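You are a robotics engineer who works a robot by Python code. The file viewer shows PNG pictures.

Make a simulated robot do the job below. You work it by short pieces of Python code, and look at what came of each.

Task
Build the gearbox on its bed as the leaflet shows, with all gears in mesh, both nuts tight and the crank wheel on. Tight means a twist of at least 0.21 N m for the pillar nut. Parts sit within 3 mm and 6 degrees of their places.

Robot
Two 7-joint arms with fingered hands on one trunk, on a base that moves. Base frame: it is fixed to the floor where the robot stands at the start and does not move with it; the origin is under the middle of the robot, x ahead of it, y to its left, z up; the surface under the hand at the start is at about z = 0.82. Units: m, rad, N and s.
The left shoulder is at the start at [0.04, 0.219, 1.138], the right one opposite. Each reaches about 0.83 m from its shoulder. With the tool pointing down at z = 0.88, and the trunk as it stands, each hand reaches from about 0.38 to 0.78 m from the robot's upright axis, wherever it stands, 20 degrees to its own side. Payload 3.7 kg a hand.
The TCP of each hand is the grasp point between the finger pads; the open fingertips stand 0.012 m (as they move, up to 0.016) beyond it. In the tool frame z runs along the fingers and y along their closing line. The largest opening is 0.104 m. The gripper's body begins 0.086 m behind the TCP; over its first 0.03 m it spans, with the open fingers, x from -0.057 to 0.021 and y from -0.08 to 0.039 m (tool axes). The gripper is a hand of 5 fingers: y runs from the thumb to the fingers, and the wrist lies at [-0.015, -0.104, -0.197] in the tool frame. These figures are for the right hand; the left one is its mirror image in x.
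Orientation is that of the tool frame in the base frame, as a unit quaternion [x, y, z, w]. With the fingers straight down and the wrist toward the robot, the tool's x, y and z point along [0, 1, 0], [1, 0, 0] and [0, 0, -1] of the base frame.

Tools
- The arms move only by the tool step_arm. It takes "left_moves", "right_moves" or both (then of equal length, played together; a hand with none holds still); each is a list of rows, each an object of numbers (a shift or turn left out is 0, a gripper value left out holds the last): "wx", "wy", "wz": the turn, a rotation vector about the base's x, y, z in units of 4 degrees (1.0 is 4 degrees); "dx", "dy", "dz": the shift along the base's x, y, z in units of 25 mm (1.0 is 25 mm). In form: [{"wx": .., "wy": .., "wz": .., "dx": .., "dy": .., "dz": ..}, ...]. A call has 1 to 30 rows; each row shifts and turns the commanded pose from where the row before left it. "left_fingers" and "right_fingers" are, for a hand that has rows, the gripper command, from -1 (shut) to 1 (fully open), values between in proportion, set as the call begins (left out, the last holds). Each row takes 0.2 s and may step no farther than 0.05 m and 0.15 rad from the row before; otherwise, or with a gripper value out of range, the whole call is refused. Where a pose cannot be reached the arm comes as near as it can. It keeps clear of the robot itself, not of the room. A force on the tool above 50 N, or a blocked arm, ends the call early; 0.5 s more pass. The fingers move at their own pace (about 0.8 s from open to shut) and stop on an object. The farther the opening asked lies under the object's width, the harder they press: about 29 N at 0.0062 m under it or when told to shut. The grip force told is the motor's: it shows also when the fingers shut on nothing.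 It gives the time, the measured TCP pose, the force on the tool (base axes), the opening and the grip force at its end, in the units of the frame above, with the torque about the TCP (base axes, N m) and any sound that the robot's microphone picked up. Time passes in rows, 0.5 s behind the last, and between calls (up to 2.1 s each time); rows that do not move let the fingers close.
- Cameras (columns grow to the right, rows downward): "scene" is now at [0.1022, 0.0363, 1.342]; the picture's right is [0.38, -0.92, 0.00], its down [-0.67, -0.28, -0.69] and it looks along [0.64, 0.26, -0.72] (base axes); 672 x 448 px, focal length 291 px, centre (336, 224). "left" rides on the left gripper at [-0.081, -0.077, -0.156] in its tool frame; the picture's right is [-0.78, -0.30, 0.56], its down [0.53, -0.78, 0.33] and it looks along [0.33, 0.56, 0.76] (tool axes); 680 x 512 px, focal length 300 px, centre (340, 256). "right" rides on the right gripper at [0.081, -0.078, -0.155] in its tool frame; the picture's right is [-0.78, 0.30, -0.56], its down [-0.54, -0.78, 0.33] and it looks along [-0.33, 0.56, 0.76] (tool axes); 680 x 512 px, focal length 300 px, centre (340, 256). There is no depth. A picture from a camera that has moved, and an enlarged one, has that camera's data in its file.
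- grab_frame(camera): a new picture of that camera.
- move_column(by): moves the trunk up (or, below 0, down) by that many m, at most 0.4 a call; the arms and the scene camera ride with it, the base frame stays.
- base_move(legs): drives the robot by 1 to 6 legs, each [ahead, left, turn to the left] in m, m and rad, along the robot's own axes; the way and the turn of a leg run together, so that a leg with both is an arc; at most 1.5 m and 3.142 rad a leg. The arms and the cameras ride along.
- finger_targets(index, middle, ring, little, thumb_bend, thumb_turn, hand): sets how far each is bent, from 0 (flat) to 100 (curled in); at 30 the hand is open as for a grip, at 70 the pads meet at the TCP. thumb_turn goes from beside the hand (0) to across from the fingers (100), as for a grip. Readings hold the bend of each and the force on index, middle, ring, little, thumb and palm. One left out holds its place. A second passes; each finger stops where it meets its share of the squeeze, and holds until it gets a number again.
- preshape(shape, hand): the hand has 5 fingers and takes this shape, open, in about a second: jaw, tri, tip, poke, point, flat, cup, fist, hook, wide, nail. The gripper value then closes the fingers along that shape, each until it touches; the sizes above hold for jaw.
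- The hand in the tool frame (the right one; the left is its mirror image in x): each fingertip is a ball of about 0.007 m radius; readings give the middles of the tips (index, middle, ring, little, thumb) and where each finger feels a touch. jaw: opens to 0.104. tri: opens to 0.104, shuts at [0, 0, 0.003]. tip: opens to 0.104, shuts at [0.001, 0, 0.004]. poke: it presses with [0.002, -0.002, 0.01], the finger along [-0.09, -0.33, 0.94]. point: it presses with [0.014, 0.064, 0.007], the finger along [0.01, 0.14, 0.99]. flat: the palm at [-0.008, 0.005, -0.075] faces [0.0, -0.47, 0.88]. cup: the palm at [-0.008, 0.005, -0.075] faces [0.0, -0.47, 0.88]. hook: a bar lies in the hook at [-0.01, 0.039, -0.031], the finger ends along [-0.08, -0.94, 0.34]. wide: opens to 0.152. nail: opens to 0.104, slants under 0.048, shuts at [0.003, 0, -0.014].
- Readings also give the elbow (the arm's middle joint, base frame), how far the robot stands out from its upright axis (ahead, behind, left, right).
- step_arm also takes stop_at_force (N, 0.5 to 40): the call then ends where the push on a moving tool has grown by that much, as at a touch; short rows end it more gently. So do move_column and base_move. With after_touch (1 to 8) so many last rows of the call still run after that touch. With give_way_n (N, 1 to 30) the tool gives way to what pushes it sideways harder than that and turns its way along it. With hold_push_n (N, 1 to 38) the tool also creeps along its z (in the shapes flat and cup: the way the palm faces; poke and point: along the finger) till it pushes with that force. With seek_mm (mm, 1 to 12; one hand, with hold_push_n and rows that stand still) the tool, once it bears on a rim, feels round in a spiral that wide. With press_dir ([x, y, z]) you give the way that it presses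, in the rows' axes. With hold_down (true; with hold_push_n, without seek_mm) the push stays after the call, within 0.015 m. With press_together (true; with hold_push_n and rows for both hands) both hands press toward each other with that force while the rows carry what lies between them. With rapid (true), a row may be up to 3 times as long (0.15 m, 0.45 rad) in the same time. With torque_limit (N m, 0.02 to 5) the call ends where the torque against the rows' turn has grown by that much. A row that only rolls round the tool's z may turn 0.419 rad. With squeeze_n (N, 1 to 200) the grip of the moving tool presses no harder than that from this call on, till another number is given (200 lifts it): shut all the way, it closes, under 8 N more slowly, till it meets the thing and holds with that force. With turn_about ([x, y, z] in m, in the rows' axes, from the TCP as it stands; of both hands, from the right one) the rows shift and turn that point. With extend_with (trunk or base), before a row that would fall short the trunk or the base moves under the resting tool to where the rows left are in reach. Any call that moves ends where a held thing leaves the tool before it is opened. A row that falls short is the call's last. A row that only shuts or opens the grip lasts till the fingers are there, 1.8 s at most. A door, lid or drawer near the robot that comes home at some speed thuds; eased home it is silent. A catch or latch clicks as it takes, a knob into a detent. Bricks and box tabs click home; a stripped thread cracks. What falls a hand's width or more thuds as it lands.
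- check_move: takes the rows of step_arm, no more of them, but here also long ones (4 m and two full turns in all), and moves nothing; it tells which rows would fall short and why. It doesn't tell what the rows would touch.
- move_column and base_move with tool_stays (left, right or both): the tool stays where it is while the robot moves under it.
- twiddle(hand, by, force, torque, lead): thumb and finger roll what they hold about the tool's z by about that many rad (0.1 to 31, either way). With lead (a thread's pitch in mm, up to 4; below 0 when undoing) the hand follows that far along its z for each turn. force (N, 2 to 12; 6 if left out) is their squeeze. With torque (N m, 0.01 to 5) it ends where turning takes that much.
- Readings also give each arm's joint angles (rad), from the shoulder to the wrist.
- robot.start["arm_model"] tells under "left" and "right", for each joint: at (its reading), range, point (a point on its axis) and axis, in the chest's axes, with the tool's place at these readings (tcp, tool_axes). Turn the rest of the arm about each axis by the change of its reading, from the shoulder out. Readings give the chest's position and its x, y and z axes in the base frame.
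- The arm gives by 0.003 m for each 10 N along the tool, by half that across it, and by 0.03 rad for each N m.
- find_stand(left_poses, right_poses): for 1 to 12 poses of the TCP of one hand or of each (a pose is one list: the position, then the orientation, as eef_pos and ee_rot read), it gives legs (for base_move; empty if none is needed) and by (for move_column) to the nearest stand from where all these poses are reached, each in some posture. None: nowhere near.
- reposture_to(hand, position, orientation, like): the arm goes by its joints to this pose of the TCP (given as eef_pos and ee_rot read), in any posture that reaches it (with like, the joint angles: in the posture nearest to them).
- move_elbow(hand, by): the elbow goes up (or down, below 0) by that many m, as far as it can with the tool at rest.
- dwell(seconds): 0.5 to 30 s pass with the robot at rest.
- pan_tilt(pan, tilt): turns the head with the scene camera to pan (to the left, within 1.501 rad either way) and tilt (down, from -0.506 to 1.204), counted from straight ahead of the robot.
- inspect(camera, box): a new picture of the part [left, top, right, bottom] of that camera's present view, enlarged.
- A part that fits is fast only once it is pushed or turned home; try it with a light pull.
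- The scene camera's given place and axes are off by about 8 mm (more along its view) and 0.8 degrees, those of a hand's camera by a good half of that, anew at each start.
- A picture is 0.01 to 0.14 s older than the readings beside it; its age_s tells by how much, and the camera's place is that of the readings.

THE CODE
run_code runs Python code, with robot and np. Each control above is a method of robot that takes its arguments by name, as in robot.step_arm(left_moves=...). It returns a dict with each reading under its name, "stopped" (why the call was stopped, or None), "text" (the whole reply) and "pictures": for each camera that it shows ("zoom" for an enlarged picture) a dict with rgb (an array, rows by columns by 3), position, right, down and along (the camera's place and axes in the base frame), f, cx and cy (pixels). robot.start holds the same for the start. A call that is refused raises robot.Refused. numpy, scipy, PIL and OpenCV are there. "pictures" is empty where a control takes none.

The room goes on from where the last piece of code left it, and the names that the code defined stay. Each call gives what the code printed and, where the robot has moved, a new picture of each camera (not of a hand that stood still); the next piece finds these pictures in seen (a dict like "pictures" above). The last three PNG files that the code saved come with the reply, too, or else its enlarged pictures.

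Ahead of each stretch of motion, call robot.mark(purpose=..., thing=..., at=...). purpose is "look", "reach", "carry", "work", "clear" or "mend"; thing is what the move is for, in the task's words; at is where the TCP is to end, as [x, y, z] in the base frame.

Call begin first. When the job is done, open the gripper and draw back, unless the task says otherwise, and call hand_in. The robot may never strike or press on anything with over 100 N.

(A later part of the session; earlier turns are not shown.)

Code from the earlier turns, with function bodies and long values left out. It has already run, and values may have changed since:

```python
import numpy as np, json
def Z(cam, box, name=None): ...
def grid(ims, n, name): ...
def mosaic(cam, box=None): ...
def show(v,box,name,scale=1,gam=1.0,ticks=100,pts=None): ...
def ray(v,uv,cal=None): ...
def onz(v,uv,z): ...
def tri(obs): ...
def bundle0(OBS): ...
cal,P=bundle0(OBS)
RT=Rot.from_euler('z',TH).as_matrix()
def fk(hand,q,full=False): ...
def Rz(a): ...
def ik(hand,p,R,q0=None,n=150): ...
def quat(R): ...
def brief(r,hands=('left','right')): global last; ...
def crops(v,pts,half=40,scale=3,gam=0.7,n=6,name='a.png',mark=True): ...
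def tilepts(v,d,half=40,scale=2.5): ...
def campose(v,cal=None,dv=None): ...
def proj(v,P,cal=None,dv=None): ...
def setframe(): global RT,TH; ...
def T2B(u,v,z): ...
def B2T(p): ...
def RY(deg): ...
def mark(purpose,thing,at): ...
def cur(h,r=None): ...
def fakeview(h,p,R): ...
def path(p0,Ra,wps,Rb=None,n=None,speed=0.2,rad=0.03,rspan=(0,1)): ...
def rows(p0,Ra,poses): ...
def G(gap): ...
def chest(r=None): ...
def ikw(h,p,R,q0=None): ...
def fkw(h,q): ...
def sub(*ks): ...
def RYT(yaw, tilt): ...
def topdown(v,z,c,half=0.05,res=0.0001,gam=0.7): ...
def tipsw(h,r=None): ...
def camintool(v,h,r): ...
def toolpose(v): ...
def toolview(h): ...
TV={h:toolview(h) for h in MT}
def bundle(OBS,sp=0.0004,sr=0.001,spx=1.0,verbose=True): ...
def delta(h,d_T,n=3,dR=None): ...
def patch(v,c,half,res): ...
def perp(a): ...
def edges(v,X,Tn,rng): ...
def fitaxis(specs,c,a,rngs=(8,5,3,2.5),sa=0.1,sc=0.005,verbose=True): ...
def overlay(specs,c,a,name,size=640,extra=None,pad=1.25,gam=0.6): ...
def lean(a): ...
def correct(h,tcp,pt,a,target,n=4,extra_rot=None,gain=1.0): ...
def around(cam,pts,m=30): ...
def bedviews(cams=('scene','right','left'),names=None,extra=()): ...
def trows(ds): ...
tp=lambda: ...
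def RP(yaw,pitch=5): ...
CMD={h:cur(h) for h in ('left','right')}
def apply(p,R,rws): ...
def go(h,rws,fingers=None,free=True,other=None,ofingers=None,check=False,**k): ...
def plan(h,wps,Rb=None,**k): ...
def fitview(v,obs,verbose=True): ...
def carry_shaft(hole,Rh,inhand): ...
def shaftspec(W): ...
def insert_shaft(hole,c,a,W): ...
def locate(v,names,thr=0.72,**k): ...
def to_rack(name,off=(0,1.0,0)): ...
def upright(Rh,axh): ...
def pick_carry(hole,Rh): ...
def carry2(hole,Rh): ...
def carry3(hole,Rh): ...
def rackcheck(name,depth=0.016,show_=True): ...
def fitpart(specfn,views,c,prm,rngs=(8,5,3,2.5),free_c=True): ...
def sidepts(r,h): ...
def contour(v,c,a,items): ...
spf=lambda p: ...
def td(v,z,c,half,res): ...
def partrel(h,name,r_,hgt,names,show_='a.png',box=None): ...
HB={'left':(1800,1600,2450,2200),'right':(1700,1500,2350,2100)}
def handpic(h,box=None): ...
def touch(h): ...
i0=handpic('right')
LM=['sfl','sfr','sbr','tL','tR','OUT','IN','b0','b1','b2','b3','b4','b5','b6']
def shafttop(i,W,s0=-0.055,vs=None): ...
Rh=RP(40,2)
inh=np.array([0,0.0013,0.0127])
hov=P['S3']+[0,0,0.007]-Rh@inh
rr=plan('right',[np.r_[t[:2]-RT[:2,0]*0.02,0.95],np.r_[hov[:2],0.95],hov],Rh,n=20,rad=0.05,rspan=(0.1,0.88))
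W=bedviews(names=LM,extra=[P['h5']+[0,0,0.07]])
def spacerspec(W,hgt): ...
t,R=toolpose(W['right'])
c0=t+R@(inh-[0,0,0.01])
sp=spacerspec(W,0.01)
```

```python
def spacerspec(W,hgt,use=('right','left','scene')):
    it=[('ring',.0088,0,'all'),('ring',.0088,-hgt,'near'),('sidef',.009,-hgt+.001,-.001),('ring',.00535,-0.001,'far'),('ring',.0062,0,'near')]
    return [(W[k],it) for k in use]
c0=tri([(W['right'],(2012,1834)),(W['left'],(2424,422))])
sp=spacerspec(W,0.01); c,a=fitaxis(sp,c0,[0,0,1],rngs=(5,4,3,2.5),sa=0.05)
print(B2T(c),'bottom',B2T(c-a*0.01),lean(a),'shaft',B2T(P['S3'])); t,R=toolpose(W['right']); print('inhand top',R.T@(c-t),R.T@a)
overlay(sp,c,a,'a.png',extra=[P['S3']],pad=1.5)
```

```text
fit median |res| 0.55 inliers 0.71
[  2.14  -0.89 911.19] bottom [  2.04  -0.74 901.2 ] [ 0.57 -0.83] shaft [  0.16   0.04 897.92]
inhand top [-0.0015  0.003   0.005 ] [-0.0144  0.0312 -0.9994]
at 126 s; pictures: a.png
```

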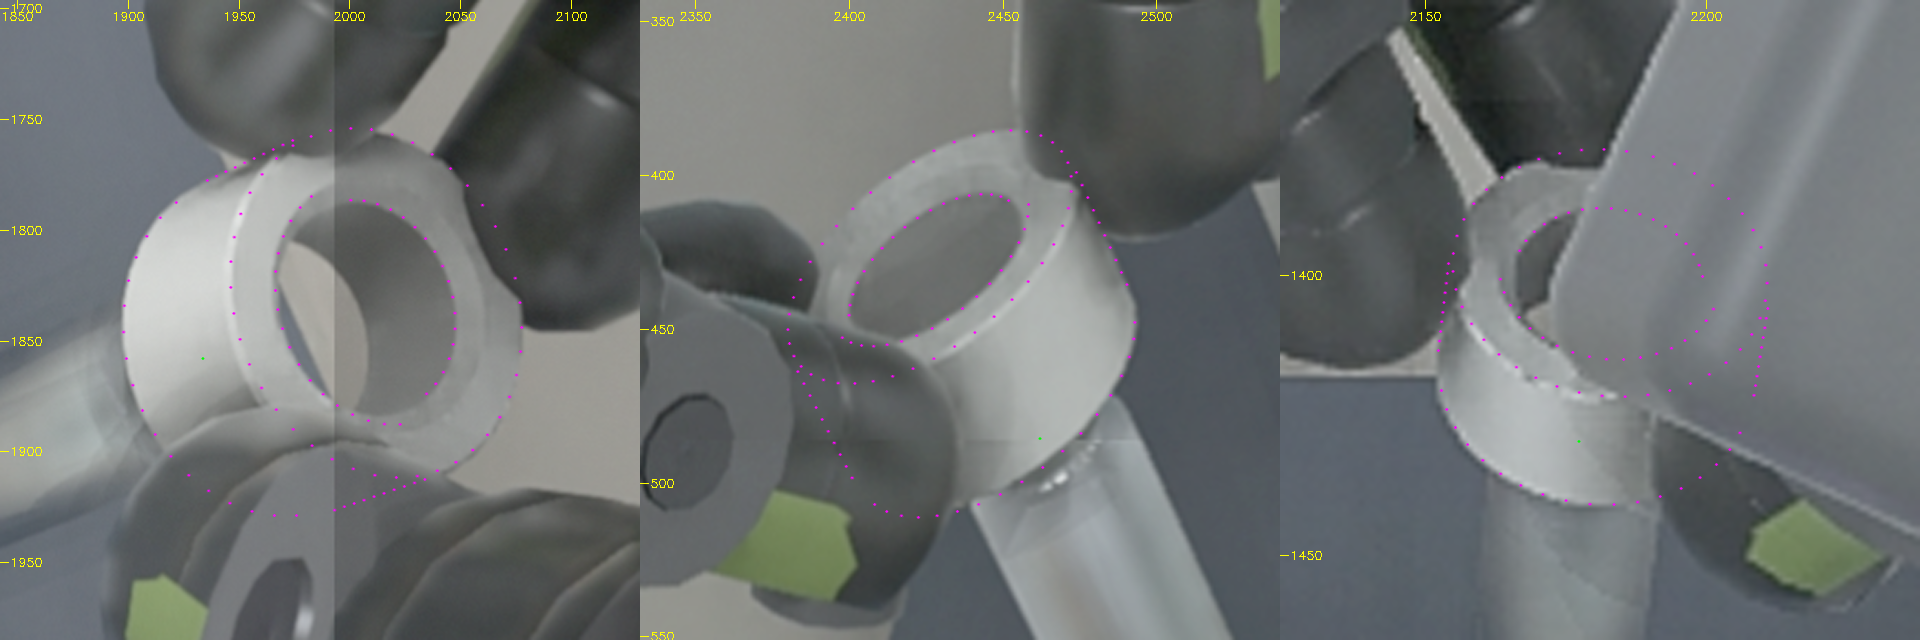

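```python
def slide(h,c,a,hgt,S,zseat,W,gain=0.7,force=3,stop_above=0.0003,lead=0.0015):
    tcp=toolpose(W[h])[0]; bot=c-a*hgt
    rws,dR=correct(h,tcp,bot,a,np.r_[S[:2],min(bot[2],S[2]+lead)],n=2,gain=gain)
    D=(min(bot[2],S[2]+lead)-zseat-stop_above)*1000
    n=int(np.ceil(D/4.5))+2; w=np.minimum(1,np.minimum(np.arange(n)+1.2,n-np.arange(n))/3); w/=w.sum()
    rws+=trows([(0,0,-x*D) for x in w])
    r=go(h,rws,free=False,stop_at_force=force); touch(h); return r
mark('work','white spacer down shaft 3',P['h3']+[0,0,0.015])
r=slide('right',c,a,0.01,P['S3'],P['h3'][2],W)
W=bedviews(names=LM,extra=[P['h5']+[0,0,0.07]])
sp=spacerspec(W,0.01); overlay(sp,P['h3']+[0,0,0.01],np.array([0,0,1.]),'a.png',extra=[P['S3']],pad=1.5)
```

```text
t 130.2 stopped: None
  right [0.4569 0.2319 0.856 ] [0.293 0.956 0.015 0.01 ] F [0.8, 0.8, -0.7] T [0.0, -0.01, 0.02] gap 0.0125 gf 6.2 ff [2.8, 3.9, 0.0, 0.0, 4.9, 0.0]
   ['right_touch: [[0.0051, 0.0095, 0.0029], [-0.0047, 0.0091, 0.0036], -, -, [-0.0002, -0.007, 0.0027]]', "right joints allow a turn about the tool's z of: [2.094, -3.665]"]
   meas-cmd [-1.2 -0.8  2.5] [ 2. -0. -2.]
   tips [  8.   13.2   3.7  -8.5  12.7   4.4  -0.1 -13.4   2.8] bend [66.0, 65.0, 100.0, 100.0, 65.0, 100.0]
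scene dv [ 0.1  0.   0.2 -0.   0.1 -0. ] {'sfl': 0.1, 'sfr': 0.1, 'tL': 0.3, 'OUT': 0.1, 'IN': 0.1, 'b0': 0.1, 'b1': 0.2, 'b2': 0.1, 'b3': 0.5, 'b4': 0.1, 'b5': 0.0}
right dv [ 1.6  0.8  1.3 -0.6  0.3 -0.5] {'sfl': 2.9, 'sbr': 1.2, 'tL': 8.7, 'OUT': 0.9, 'IN': 2.5, 'b0': 1.8, 'b1': 1.7}
left dv [ 0.7  0.6 -1.1 -0.5 -0.8 -0.4] {'sfl': 0.1, 'tL': 0.4, 'OUT': 0.2, 'IN': 0.1}
at 130 s; pictures: scene, right, a.png
```

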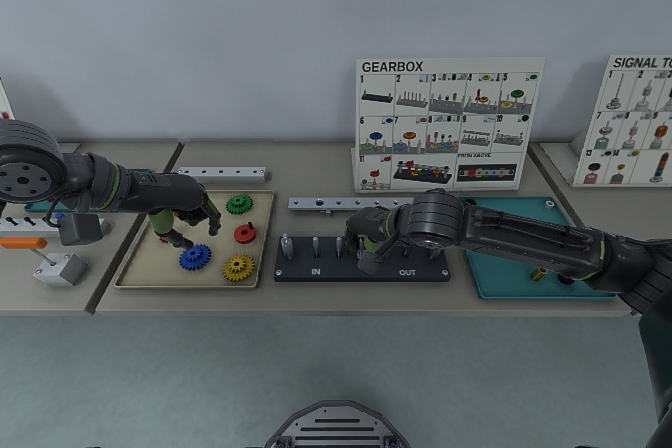

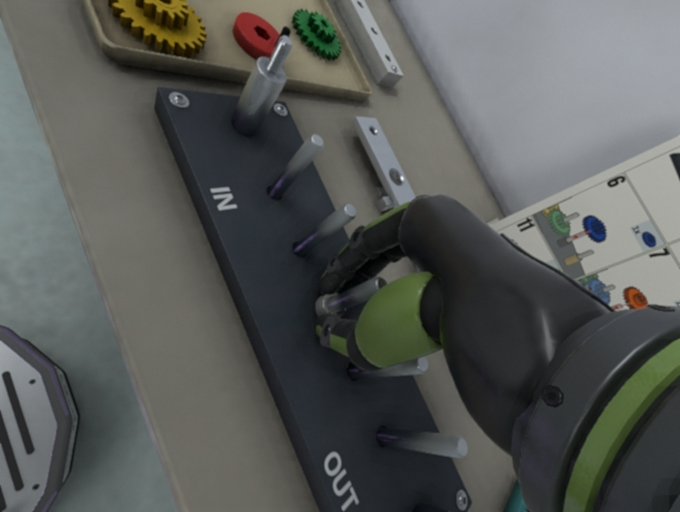

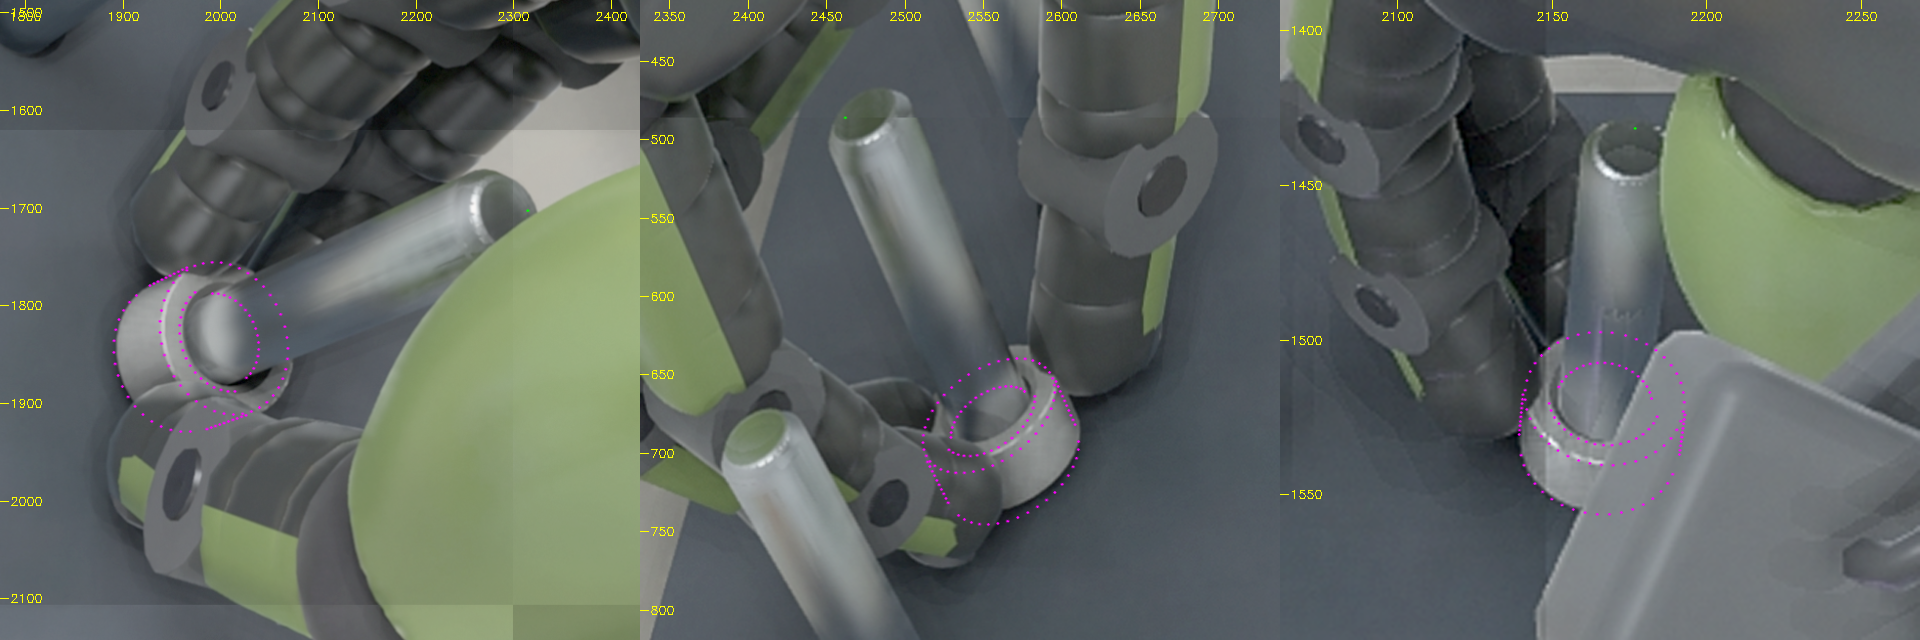

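```python
RB=np.array([-0.0007,0.0022,0.0047])   # where the nest between the three tips is, as my right camera model sees it
def to_spacer(name,depth,yaw,gap=0.026,zc=0.93,first=0.024):
    t,R=CMD['right']; Rg=RP(yaw,2); tg=P[name]-[0,0,depth]-Rg@RB
    mark('reach',name_of[name],tg)
    rr=[{},{}]+plan('right',[np.r_[t[:2],zc+0.01],np.r_[tg[:2],zc+0.005],tg],Rg,n=20,rad=0.025,rspan=(0.2,0.85))
    r=go('right',rr,fingers=G(gap),check=True); touch('right')
    return Rg
name_of=dict(kA='black spacer',kB='black spacer',goldA='brass spacer',goldB='brass spacer',whiteB='white spacer')
P['whiteA']=P['h3']+[0,0,0.01]; TRAY=['nutA','kA','kB','goldA','goldB','whiteB','nutB','b6','b5','sbr']
Rg=to_spacer('kB',0.007,20)
c,t,R=partrel('right','kB',0.009,0.02,TRAY,box=[0,100,460,512]); print('corr',(c-[0,0,0.007]-R@RB-t)@RT*1000)
```

```text
t 136.4 stopped: None
  right [ 0.632  -0.1473  0.8397] [0.453 0.891 0.014 0.007] F [-0.1, 0.3, 0.5] T [-0.01, 0.02, 0.04] gap 0.0262 gf 0.2 ff [0.0, 0.1, 0.0, 0.0, 0.0, 0.0]
   ["right joints allow a turn about the tool's z of: [3.491, -1.745]"]
   meas-cmd [ 0.2 -0.1  0.4] [-1.  3.  0.]
   tips [  8.8  20.2   5.   -9.7  20.4   3.9   0.  -20.8   3.2] bend [60.0, 60.0, 95.0, 96.0, 60.0, 100.0]
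right dv [-0.2  0.6 -1.4 -1.6 -0.  -0.8] {'goldA': 2.6, 'goldB': 2.4}
part-P [ 0.1 -0.1  0. ] top rel [-2.2  3.2 -1.5] tcp [  57.92 -413.5   840.14]
corr [ 1.2729 -1.1434 -0.8178]
at 136 s; pictures: scene, right, a.png
```

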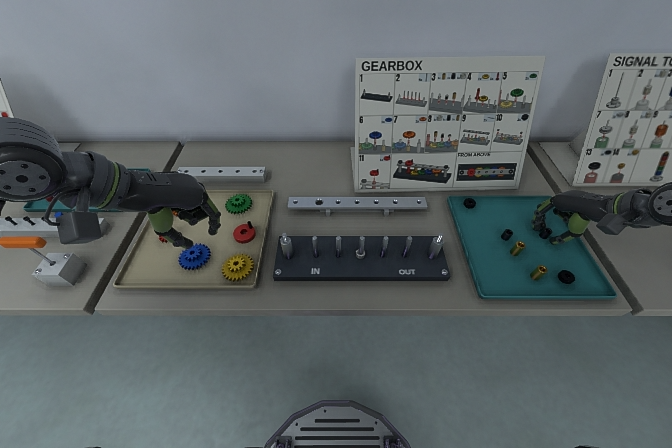

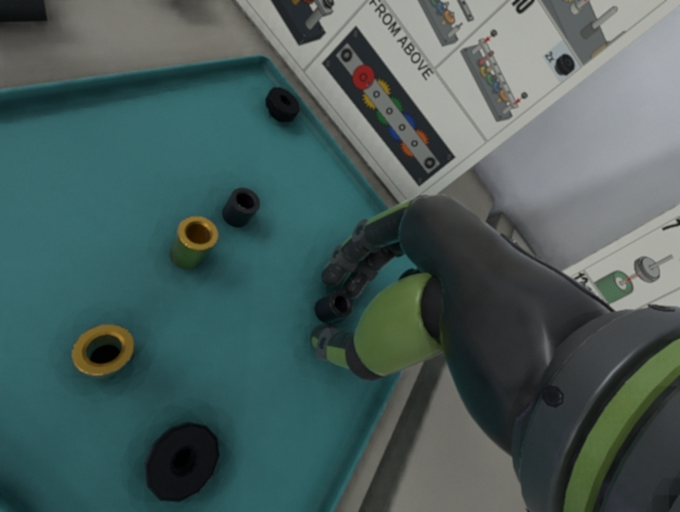

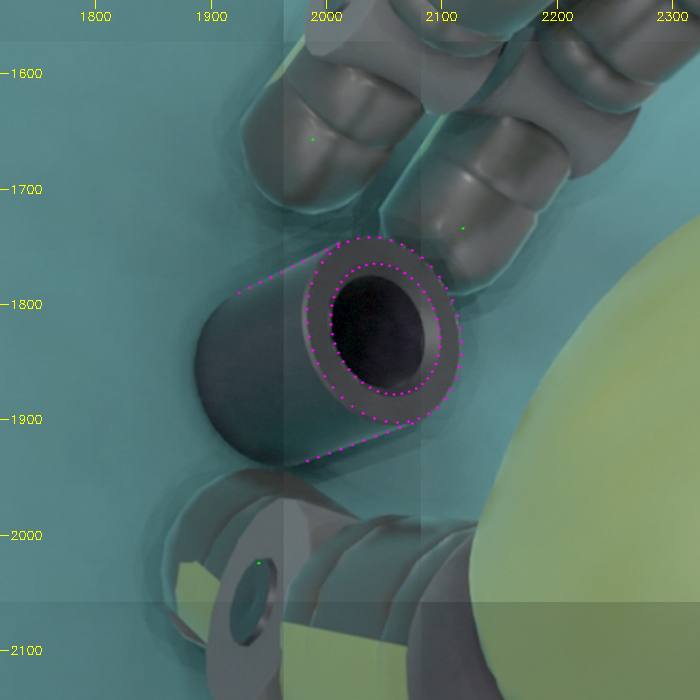

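```python
i0=handpic('right')
r=go('right',[{}],fingers=-1,squeeze_n=6,free=False); touch('right')
grid([i0,handpic('right')],2,'a.png')
```

```text
t 137.9 stopped: None
  right [ 0.6321 -0.1474  0.8397] [0.453 0.891 0.014 0.007] F [-0.9, -0.2, 0.3] T [0.01, 0.02, 0.01] gap 0.012 gf 4.3 ff [1.9, 2.6, 0.0, 0.1, 3.7, 0.0]
   ['left_mean force: [0.08, -0.03, -0.15]', 'right_mean force: [0.06, -0.1, 0.22]', 'right_touch: [[0.0052, 0.0074, 0.0041], [-0.0059, 0.0077, 0.0041], -, -, [0.0005, -0.0082, 0.0033]]', "right joints allow a turn about the tool's z of: [3.491, -1.745]"]
   meas-cmd [ 0.2 -0.2  0.2] [-1.  2.  0.]
   tips [  8.9  11.2   3.9  -9.4  13.1   4.1   0.8 -14.1   2.4] bend [66.0, 66.0, 98.0, 99.0, 64.0, 100.0]
at 138 s; pictures: scene, right, a.png
```

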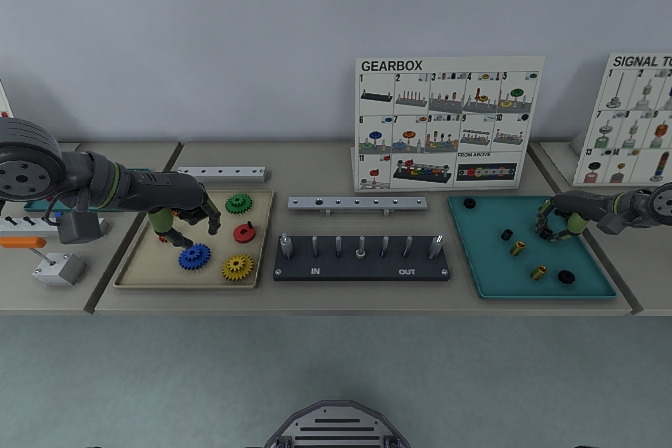

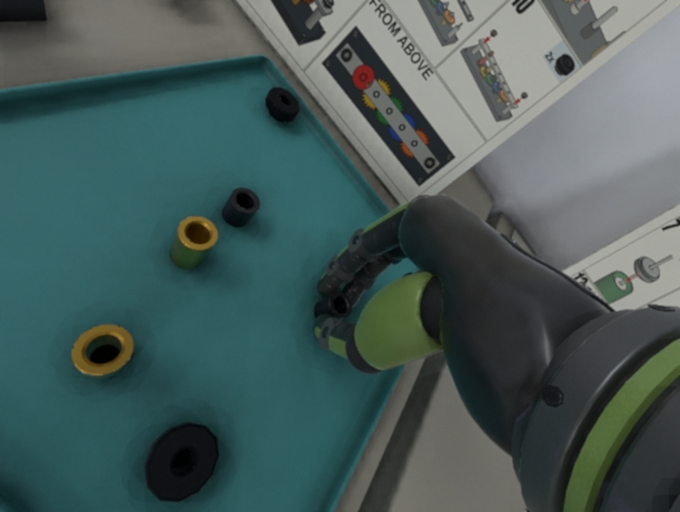

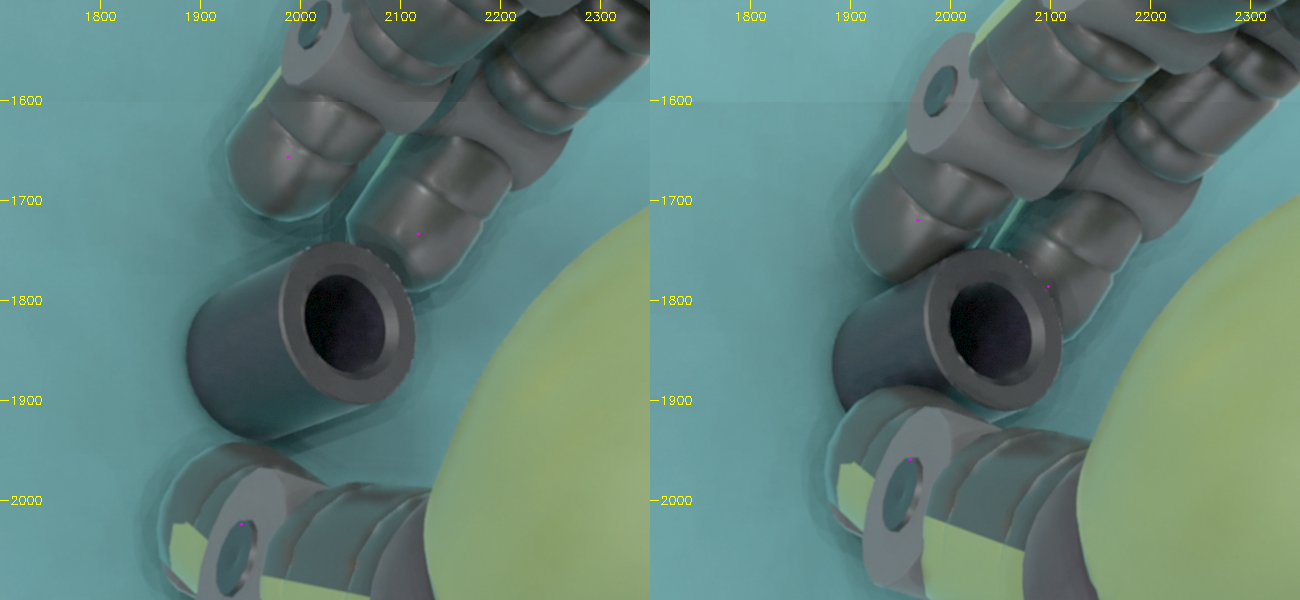

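```python
def carry_spacer(i,hgt,intop,yaw=40,zc=0.955,use=('right','left','scene'),what='spacer'):
    S_=P['S%d'%i]; Rh=RP(yaw,2); inb=intop+Rh.T@np.array([0,0,-hgt])
    hov=S_+[0,0,0.007]-Rh@inb; t,R=CMD['right']
    mark('carry','%s onto shaft %d'%(what,i),hov)
    zc=max(zc,0.925+inb[2])
    p1=[(t+[0,0,z],R) for z in (0.002,0.007)]
    p2=path(p1[-1][0],R,[np.r_[t[:2],zc],np.r_[hov[:2],zc],hov],Rh,n=20,rad=0.05,rspan=(0.15,0.88))
    r=go('right',rows(t,R,p1+p2),check=True); touch('right')
    if r['stopped']: raise RuntimeError('stopped')
    return measure_spacer(i,hgt,intop,use)
def measure_spacer(i,hgt,intop,use=('right','left','scene')):
    W=bedviews(names=LM,extra=[P['h5']+[0,0,0.09]])
    t,R=toolpose(W['right']); sp=spacerspec(W,hgt,use)
    c,a=fitaxis(sp,t+R@intop,[0,0,1],rngs=(8,6,4,3,2.5),sa=0.05)
    print('top',B2T(c),'bottom',B2T(c-a*hgt),lean(a),'shaft',B2T(P['S%d'%i]),'inhand top',R.T@(c-t))
    overlay(sp,c,a,'a.png',extra=[P['S%d'%i]],pad=1.4,size=560); return c,a,W
c,a,W=carry_spacer(4,0.02,np.array([-0.0015,0.0023,-0.0015]),what='black spacer')
```

```text
t 143.6 stopped: None
  right [0.4708 0.1874 0.9251] [0.291 0.956 0.02  0.003] F [0.3, 0.4, 0.9] T [-0.03, 0.04, 0.0] gap 0.0119 gf 6.4 ff [2.3, 3.5, 0.1, 0.0, 4.9, 0.0]
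   ['right_touch: [[0.0045, 0.0086, 0.0037], [-0.0062, 0.0088, 0.0042], -, -, [-0.001, -0.008, 0.0032]]', "right joints allow a turn about the tool's z of: [2.094, -3.491]"]
   meas-cmd [-0.2 -2.3  1.6] [ 8. -0.  1.]
   tips [  8.9  11.2   3.9  -9.4  13.1   4.1   0.3 -14.9   2.7] bend [67.0, 66.0, 100.0, 100.0, 65.0, 100.0]
scene dv [ 0.1  0.   0.3  0.   0.1 -0. ] {'sfl': 0.1, 'sfr': 0.1, 'tL': 0.2, 'tR': 0.9, 'OUT': 0.1, 'IN': 0.1, 'b0': 0.0, 'b1': 0.2, 'b2': 0.1, 'b3': 0.5}
right dv [ 0.2  2.2  0.9 -0.4  0.3 -0.4] {'sfl': 1.8, 'tR': 0.3, 'OUT': 1.0, 'IN': 2.3, 'b0': 0.7, 'b1': 0.7, 'b2': 0.3, 'b4': 1.4}
left dv [ 0.1  0.  -0.3  0.2 -0.9  0.4] {'sfl': 0.1, 'tL': 0.4, 'OUT': 0.1, 'IN': 0.1}
fit median |res| 0.51 inliers 0.79
top [ -0.4  -47.36 927.71] bottom [ -0.55 -47.44 907.71] [0.43 0.24] shaft [  0.05 -45.73 898.03] inhand top [-0.0019  0.0025 -0.0017]
at 144 s; pictures: scene, right, a.png
```

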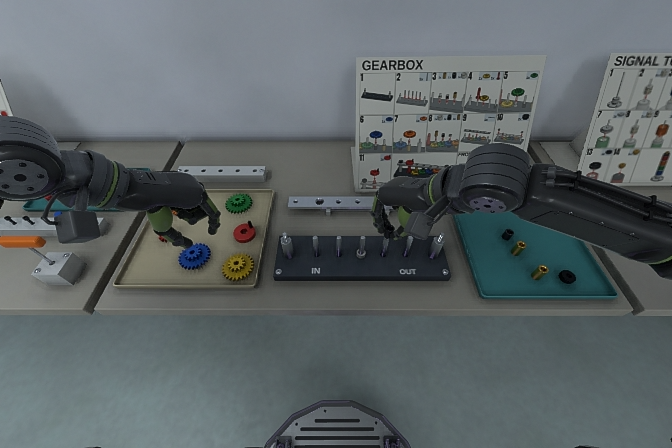

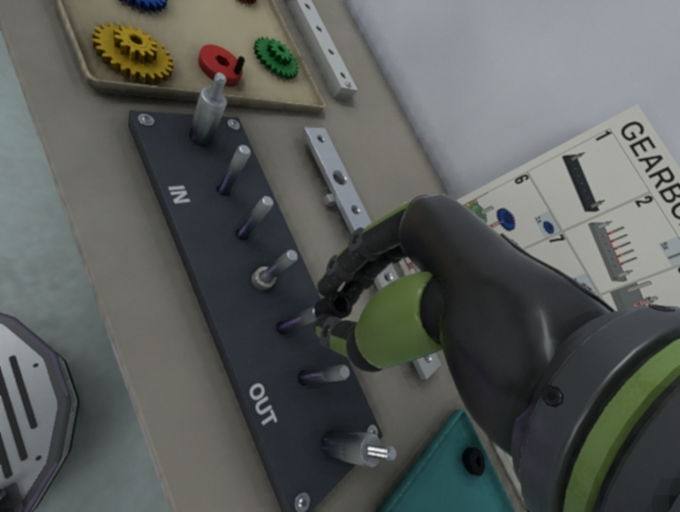

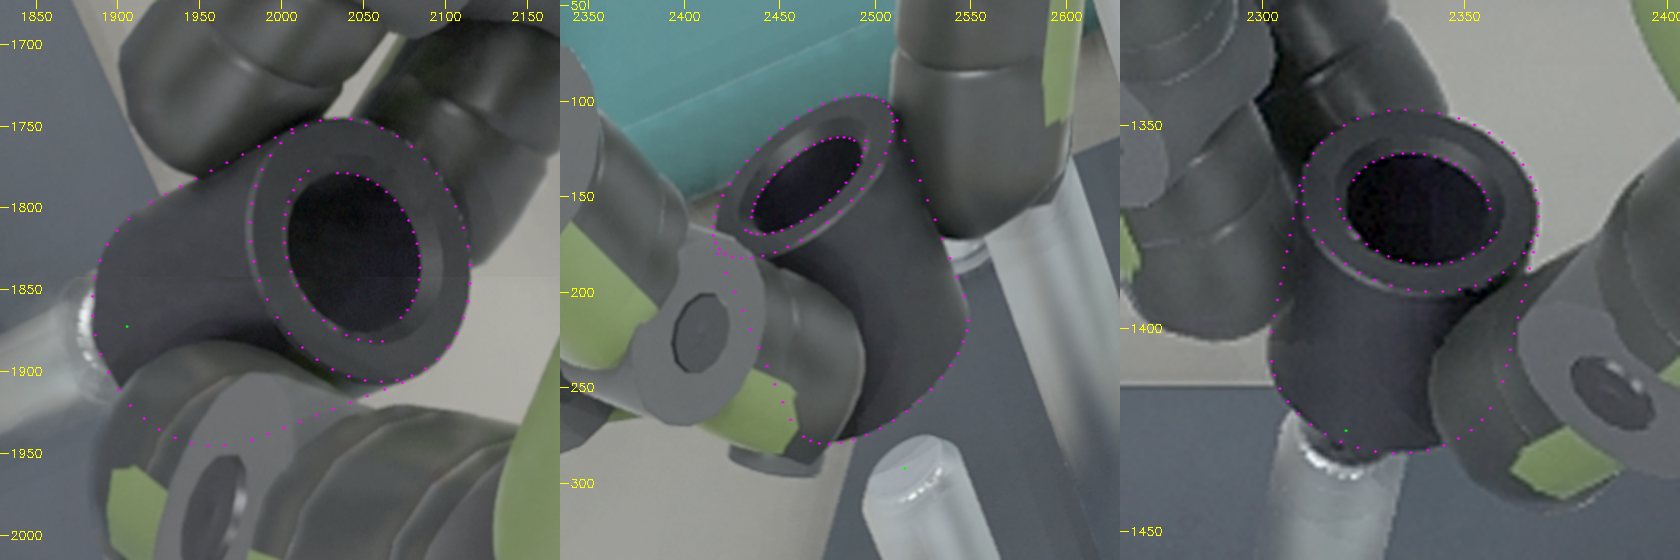

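```python
mark('work','black spacer down shaft 4',P['h4']+[0,0,0.018])
r=slide('right',c,a,0.02,P['S4'],P['h3'][2],W,stop_above=0)
W=bedviews(names=LM,extra=[P['h5']+[0,0,0.07]])
sp=spacerspec(W,0.02); overlay(sp,P['h4']+[0,0,0.02],np.array([0,0,1.]),'a.png',extra=[P['S4']],pad=1.3,size=500)
```

```text
t 147.6 stopped: None
  right [0.4702 0.1894 0.8562] [0.291 0.956 0.022 0.006] F [1.4, 0.0, 2.4] T [0.01, -0.04, 0.0] gap 0.0121 gf 6.4 ff [1.7, 3.6, 0.0, 0.0, 5.0, 0.1]
   ['right_touch: [[0.0043, 0.0075, 0.0042], [-0.0069, 0.008, 0.0031], -, -, [0.0001, -0.0082, 0.0033]]', "right joints allow a turn about the tool's z of: [2.094, -3.491]"]
   meas-cmd [-0.7 -0.9  1.9] [ 2. -2.  0.]
   tips [  8.9  11.2   3.9 -10.3  12.3   3.7   0.1 -13.2   3. ] bend [67.0, 66.0, 100.0, 100.0, 65.0, 100.0]
scene dv [ 0.2  0.   0.3 -0.   0.1 -0. ] {'sfl': 0.0, 'sfr': 0.1, 'tL': 0.2, 'IN': 0.0, 'b0': 0.1, 'b1': 0.2, 'b2': 0.1, 'b3': 0.5, 'b4': 0.2, 'b5': 0.1, 'b6': 0.1}
right dv [-2.8  1.4 -1.1 -1.1 -1.3  1.1] {'sfl': 1.9, 'OUT': 3.3, 'IN': 1.4, 'b0': 0.7, 'b1': 0.5, 'b2': 1.5}
left dv [ 0.  -0.  -0.4  0.2 -0.9  0.3] {'sfl': 0.1, 'tL': 0.3, 'OUT': 0.1, 'IN': 0.0}
at 148 s; pictures: scene, right, a.png
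```

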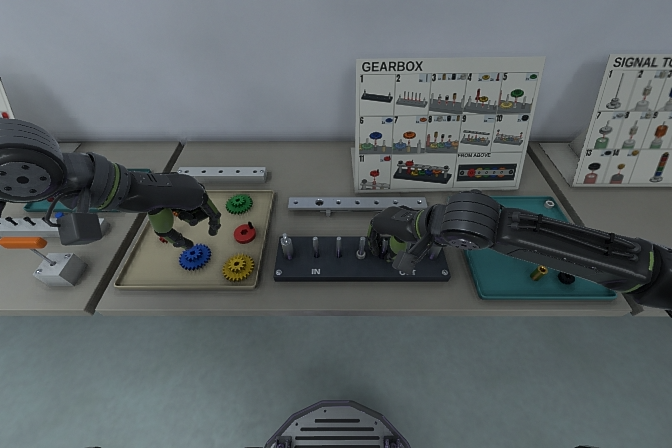

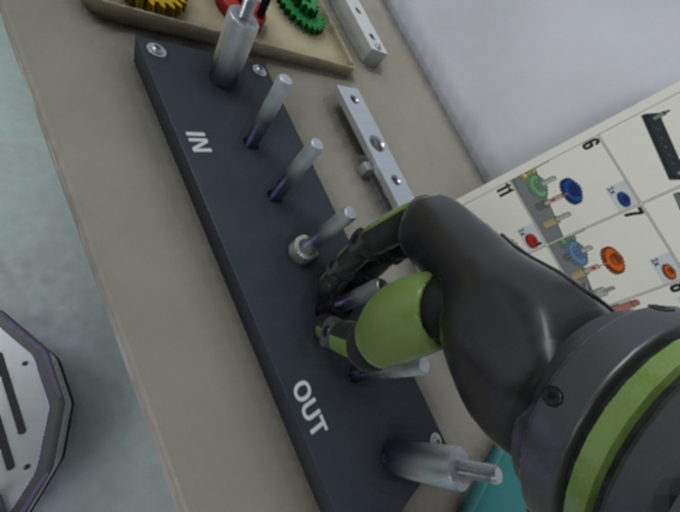

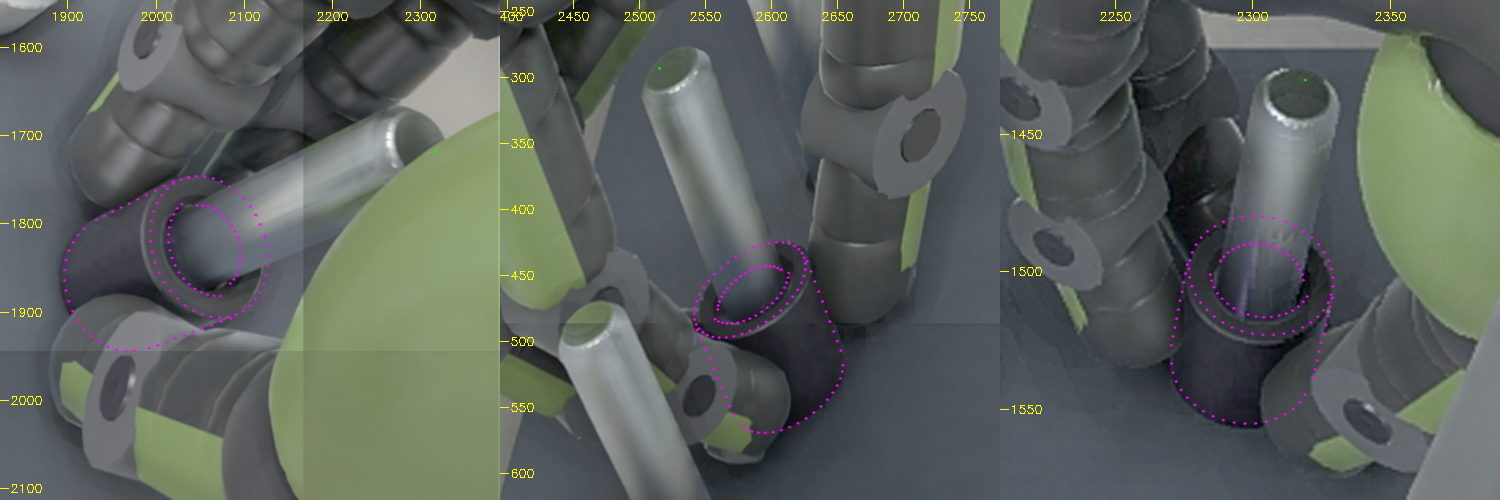

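```python
TRAY.remove('kB')
Rg=to_spacer('goldB',0.009,20)
c,t,R=partrel('right','goldB',0.009,0.03,TRAY,box=[0,100,460,512]); print('corr',(c-[0,0,0.009]-R@RB-t)@RT*1000)
```

```text
t 153.7 stopped: None
  right [ 0.5155 -0.1173  0.8476] [0.454 0.891 0.016 0.008] F [0.4, 0.5, 0.1] T [0.01, 0.0, 0.0] gap 0.0272 gf 0.0 ff [0.0, 0.0, 0.0, 0.0, 0.0, 0.0]
   ["right joints allow a turn about the tool's z of: [0.0, 0.0]"]
   meas-cmd [-1.1 -1.7  0.4] [ 1. -1. -2.]
   tips [  9.   20.1   4.5  -9.5  20.5   4.2   0.5 -21.1   3.3] bend [60.0, 60.0, 95.0, 96.0, 59.0, 100.0]
no landmarks right
part-P [ 0.6 -0.5  0. ] top rel [-1.2  4.9 -2.6] tcp [ -45.16 -352.67  848.88]
corr [ 2.4537  0.3676 -1.6443]
at 154 s; pictures: scene, right, a.png
```

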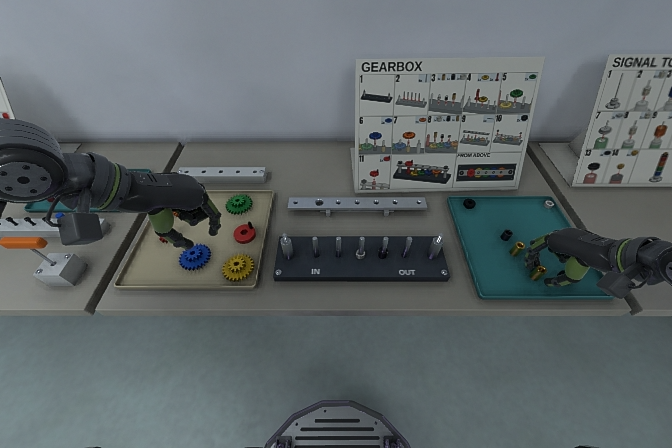

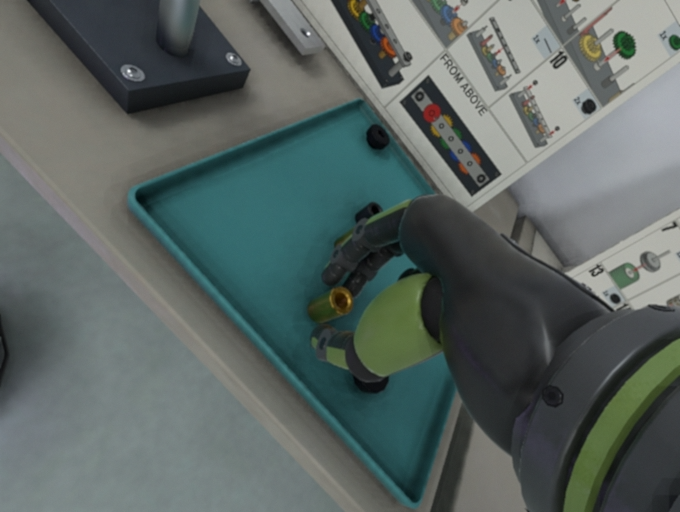

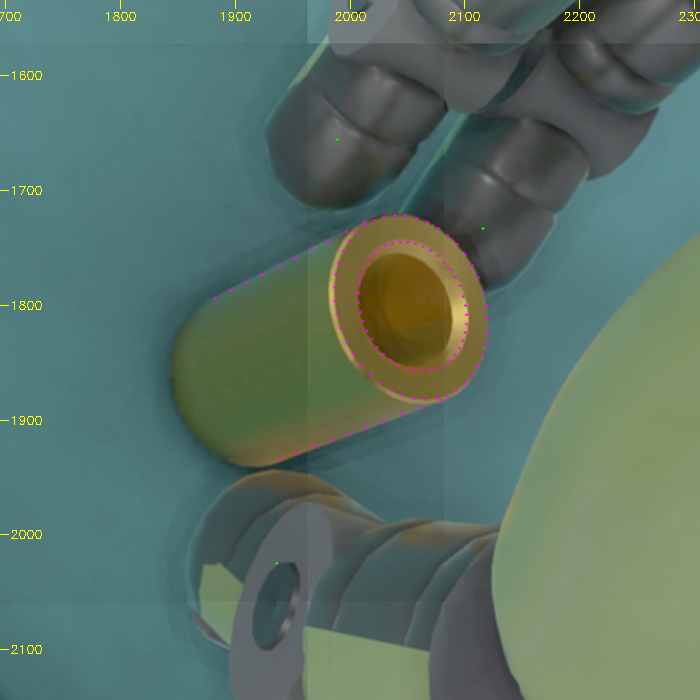

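```python
i0=handpic('right')
r=go('right',trows([(2.2,0.4,-1)])+[{}]*4,fingers=-1,squeeze_n=6.5,free=False); touch('right')
grid([i0,handpic('right')],2,'a.png')
```

```text
t 155.2 stopped: None
  right [ 0.5173 -0.1147  0.8467] [0.453 0.892 0.015 0.008] F [-0.2, -0.6, -0.4] T [-0.01, 0.02, -0.01] gap 0.0118 gf 4.9 ff [1.1, 2.5, 0.0, 0.1, 3.4, 0.0]
   ['left_mean force: [0.09, 0.14, -0.02]', 'right_mean force: [0.03, -0.17, 0.19]', 'right_touch: [[0.0058, 0.0074, 0.0029], [-0.0058, 0.0081, 0.0035], -, -, [-0.0002, -0.0088, 0.0031]]', "right joints allow a turn about the tool's z of: [0.0, 0.0]"]
   meas-cmd [-0.4  0.6  0.3] [-1.  1.  2.]
   tips [  9.5  12.1   4.2  -9.3  11.9   3.4   0.2 -15.1   2.9] bend [67.0, 66.0, 98.0, 99.0, 65.0, 100.0]
at 155 s; pictures: scene, right, a.png
```

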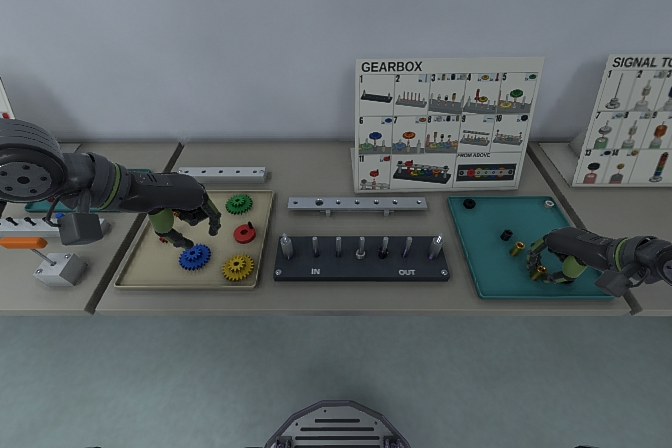

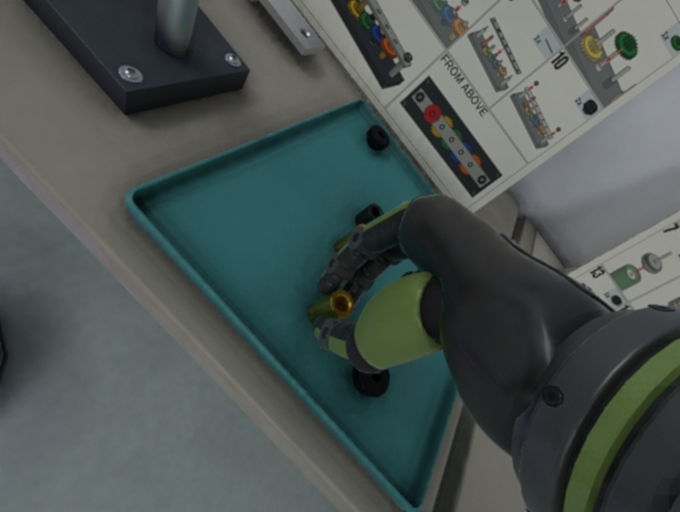

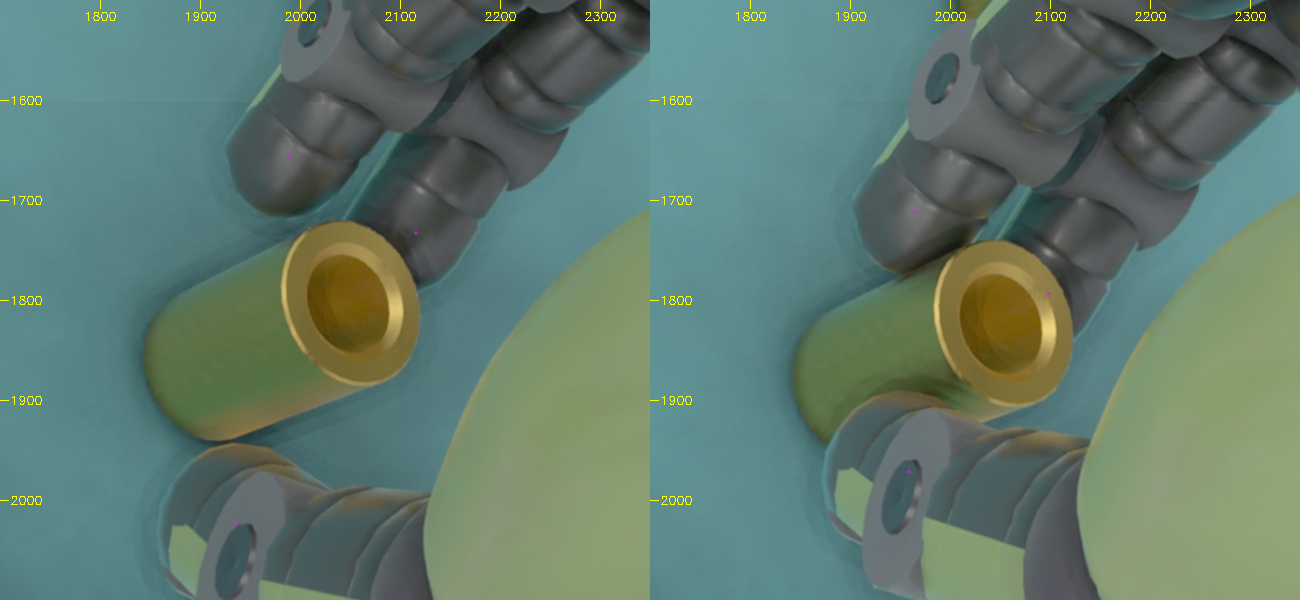

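```python
c,a,W=carry_spacer(5,0.03,np.array([-0.0015,0.0025,-0.0037]),use=('right','scene'),what='brass spacer')
```

```text
t 160.7 stopped: None
  right [0.4843 0.1464 0.9312] [0.293 0.956 0.017 0.005] F [-0.1, 0.0, -0.7] T [-0.01, 0.04, 0.01] gap 0.0113 gf 6.5 ff [1.8, 4.1, 0.0, 0.0, 5.3, 0.1]
   ['right_touch: [[0.0049, 0.0072, 0.0034], [-0.0061, 0.007, 0.004], -, -, [-0.0012, -0.0093, 0.0029]]', "right joints allow a turn about the tool's z of: [2.269, -3.491]"]
   meas-cmd [ 1.4  0.2 -0.1] [ 1. -0. -3.]
   tips [  8.   10.6   3.2  -9.1  11.4   3.7  -0.5 -14.    2.7] bend [67.0, 67.0, 100.0, 100.0, 65.0, 100.0]
scene dv [ 0.1  0.   0.3 -0.   0.1  0. ] {'sfl': 0.1, 'sfr': 0.1, 'tL': 0.3, 'tR': 0.6, 'OUT': 0.0, 'IN': 0.1, 'b0': 0.1, 'b1': 0.2, 'b2': 0.1, 'b3': 0.4, 'b4': 0.1, 'b5': 0.2}
right dv [-1.   1.2  0.1 -0.4 -0.4 -0.2] {'sfl': 1.0, 'sfr': 1.0, 'tL': 3.7, 'OUT': 0.7, 'IN': 1.9, 'b0': 0.8, 'b1': 1.5, 'b2': 0.3, 'b3': 0.2}
left dv [-0.2 -0.3 -0.4 -0.1  0.5 -0. ] {'sfl': 0.2, 'tL': 0.4, 'OUT': 0.2, 'IN': 0.2}
fit median |res| 0.49 inliers 0.86
top [  0.44 -91.71 936.21] bottom [ -0.78 -90.37 906.26] [ 2.35 -2.55] shaft [  0.07 -91.25 898.07] inhand top [-0.0023  0.0018 -0.0043]
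at 161 s; pictures: scene, right, a.png
```

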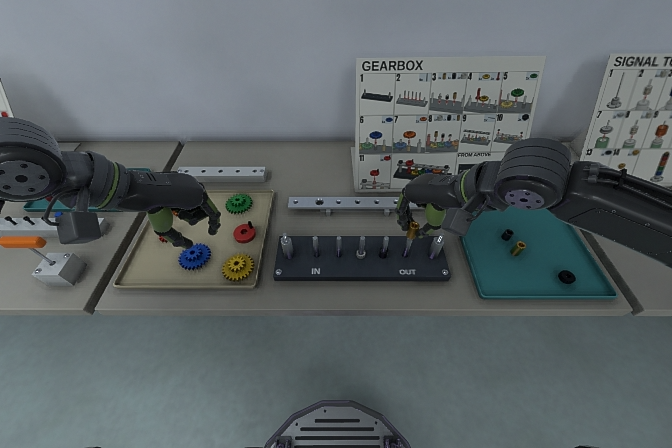

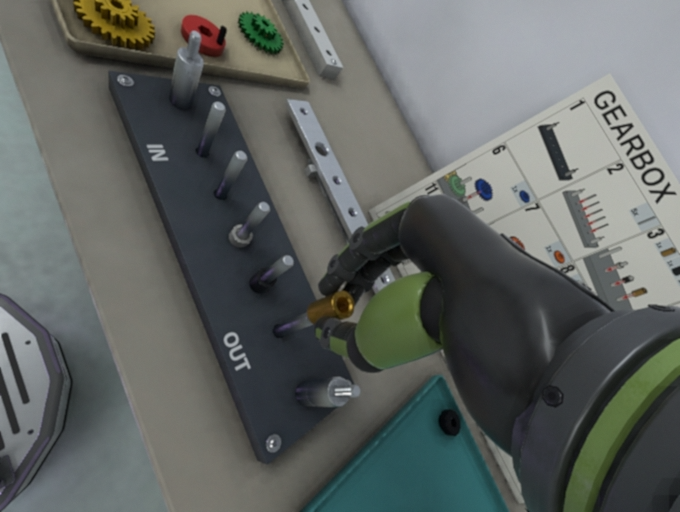

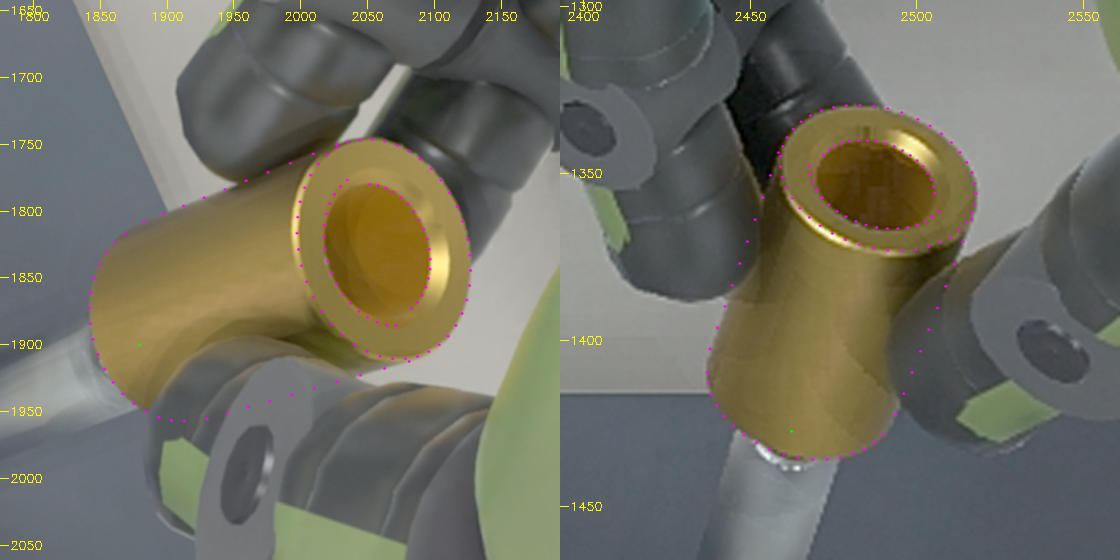

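```python
print(proj(W['left'],np.array([c,c-a*0.03,P['S5']])))
sp=spacerspec(W,0.03,('right','scene'))+[(W['left'],[('ring',.0088,-0.03,'near'),('sidef',.009,-.029,-.024)])]
c,a=fitaxis(sp,c,a,rngs=(6,4,3,2.5),sa=0.05); print('top',B2T(c),'bottom',B2T(c-a*0.03),lean(a))
overlay(sp,c,a,'a.png',extra=[P['S5']],pad=1.4,size=560)
```

```text
[[2496.0711  -92.5411]
 [2556.0697   70.2835]
 [2566.6596  108.8071]]
fit median |res| 0.50 inliers 0.87
top [  0.31 -91.7  936.35] bottom [ -0.81 -90.34 906.41] [ 2.14 -2.59]
at 161 s; pictures: a.png
```

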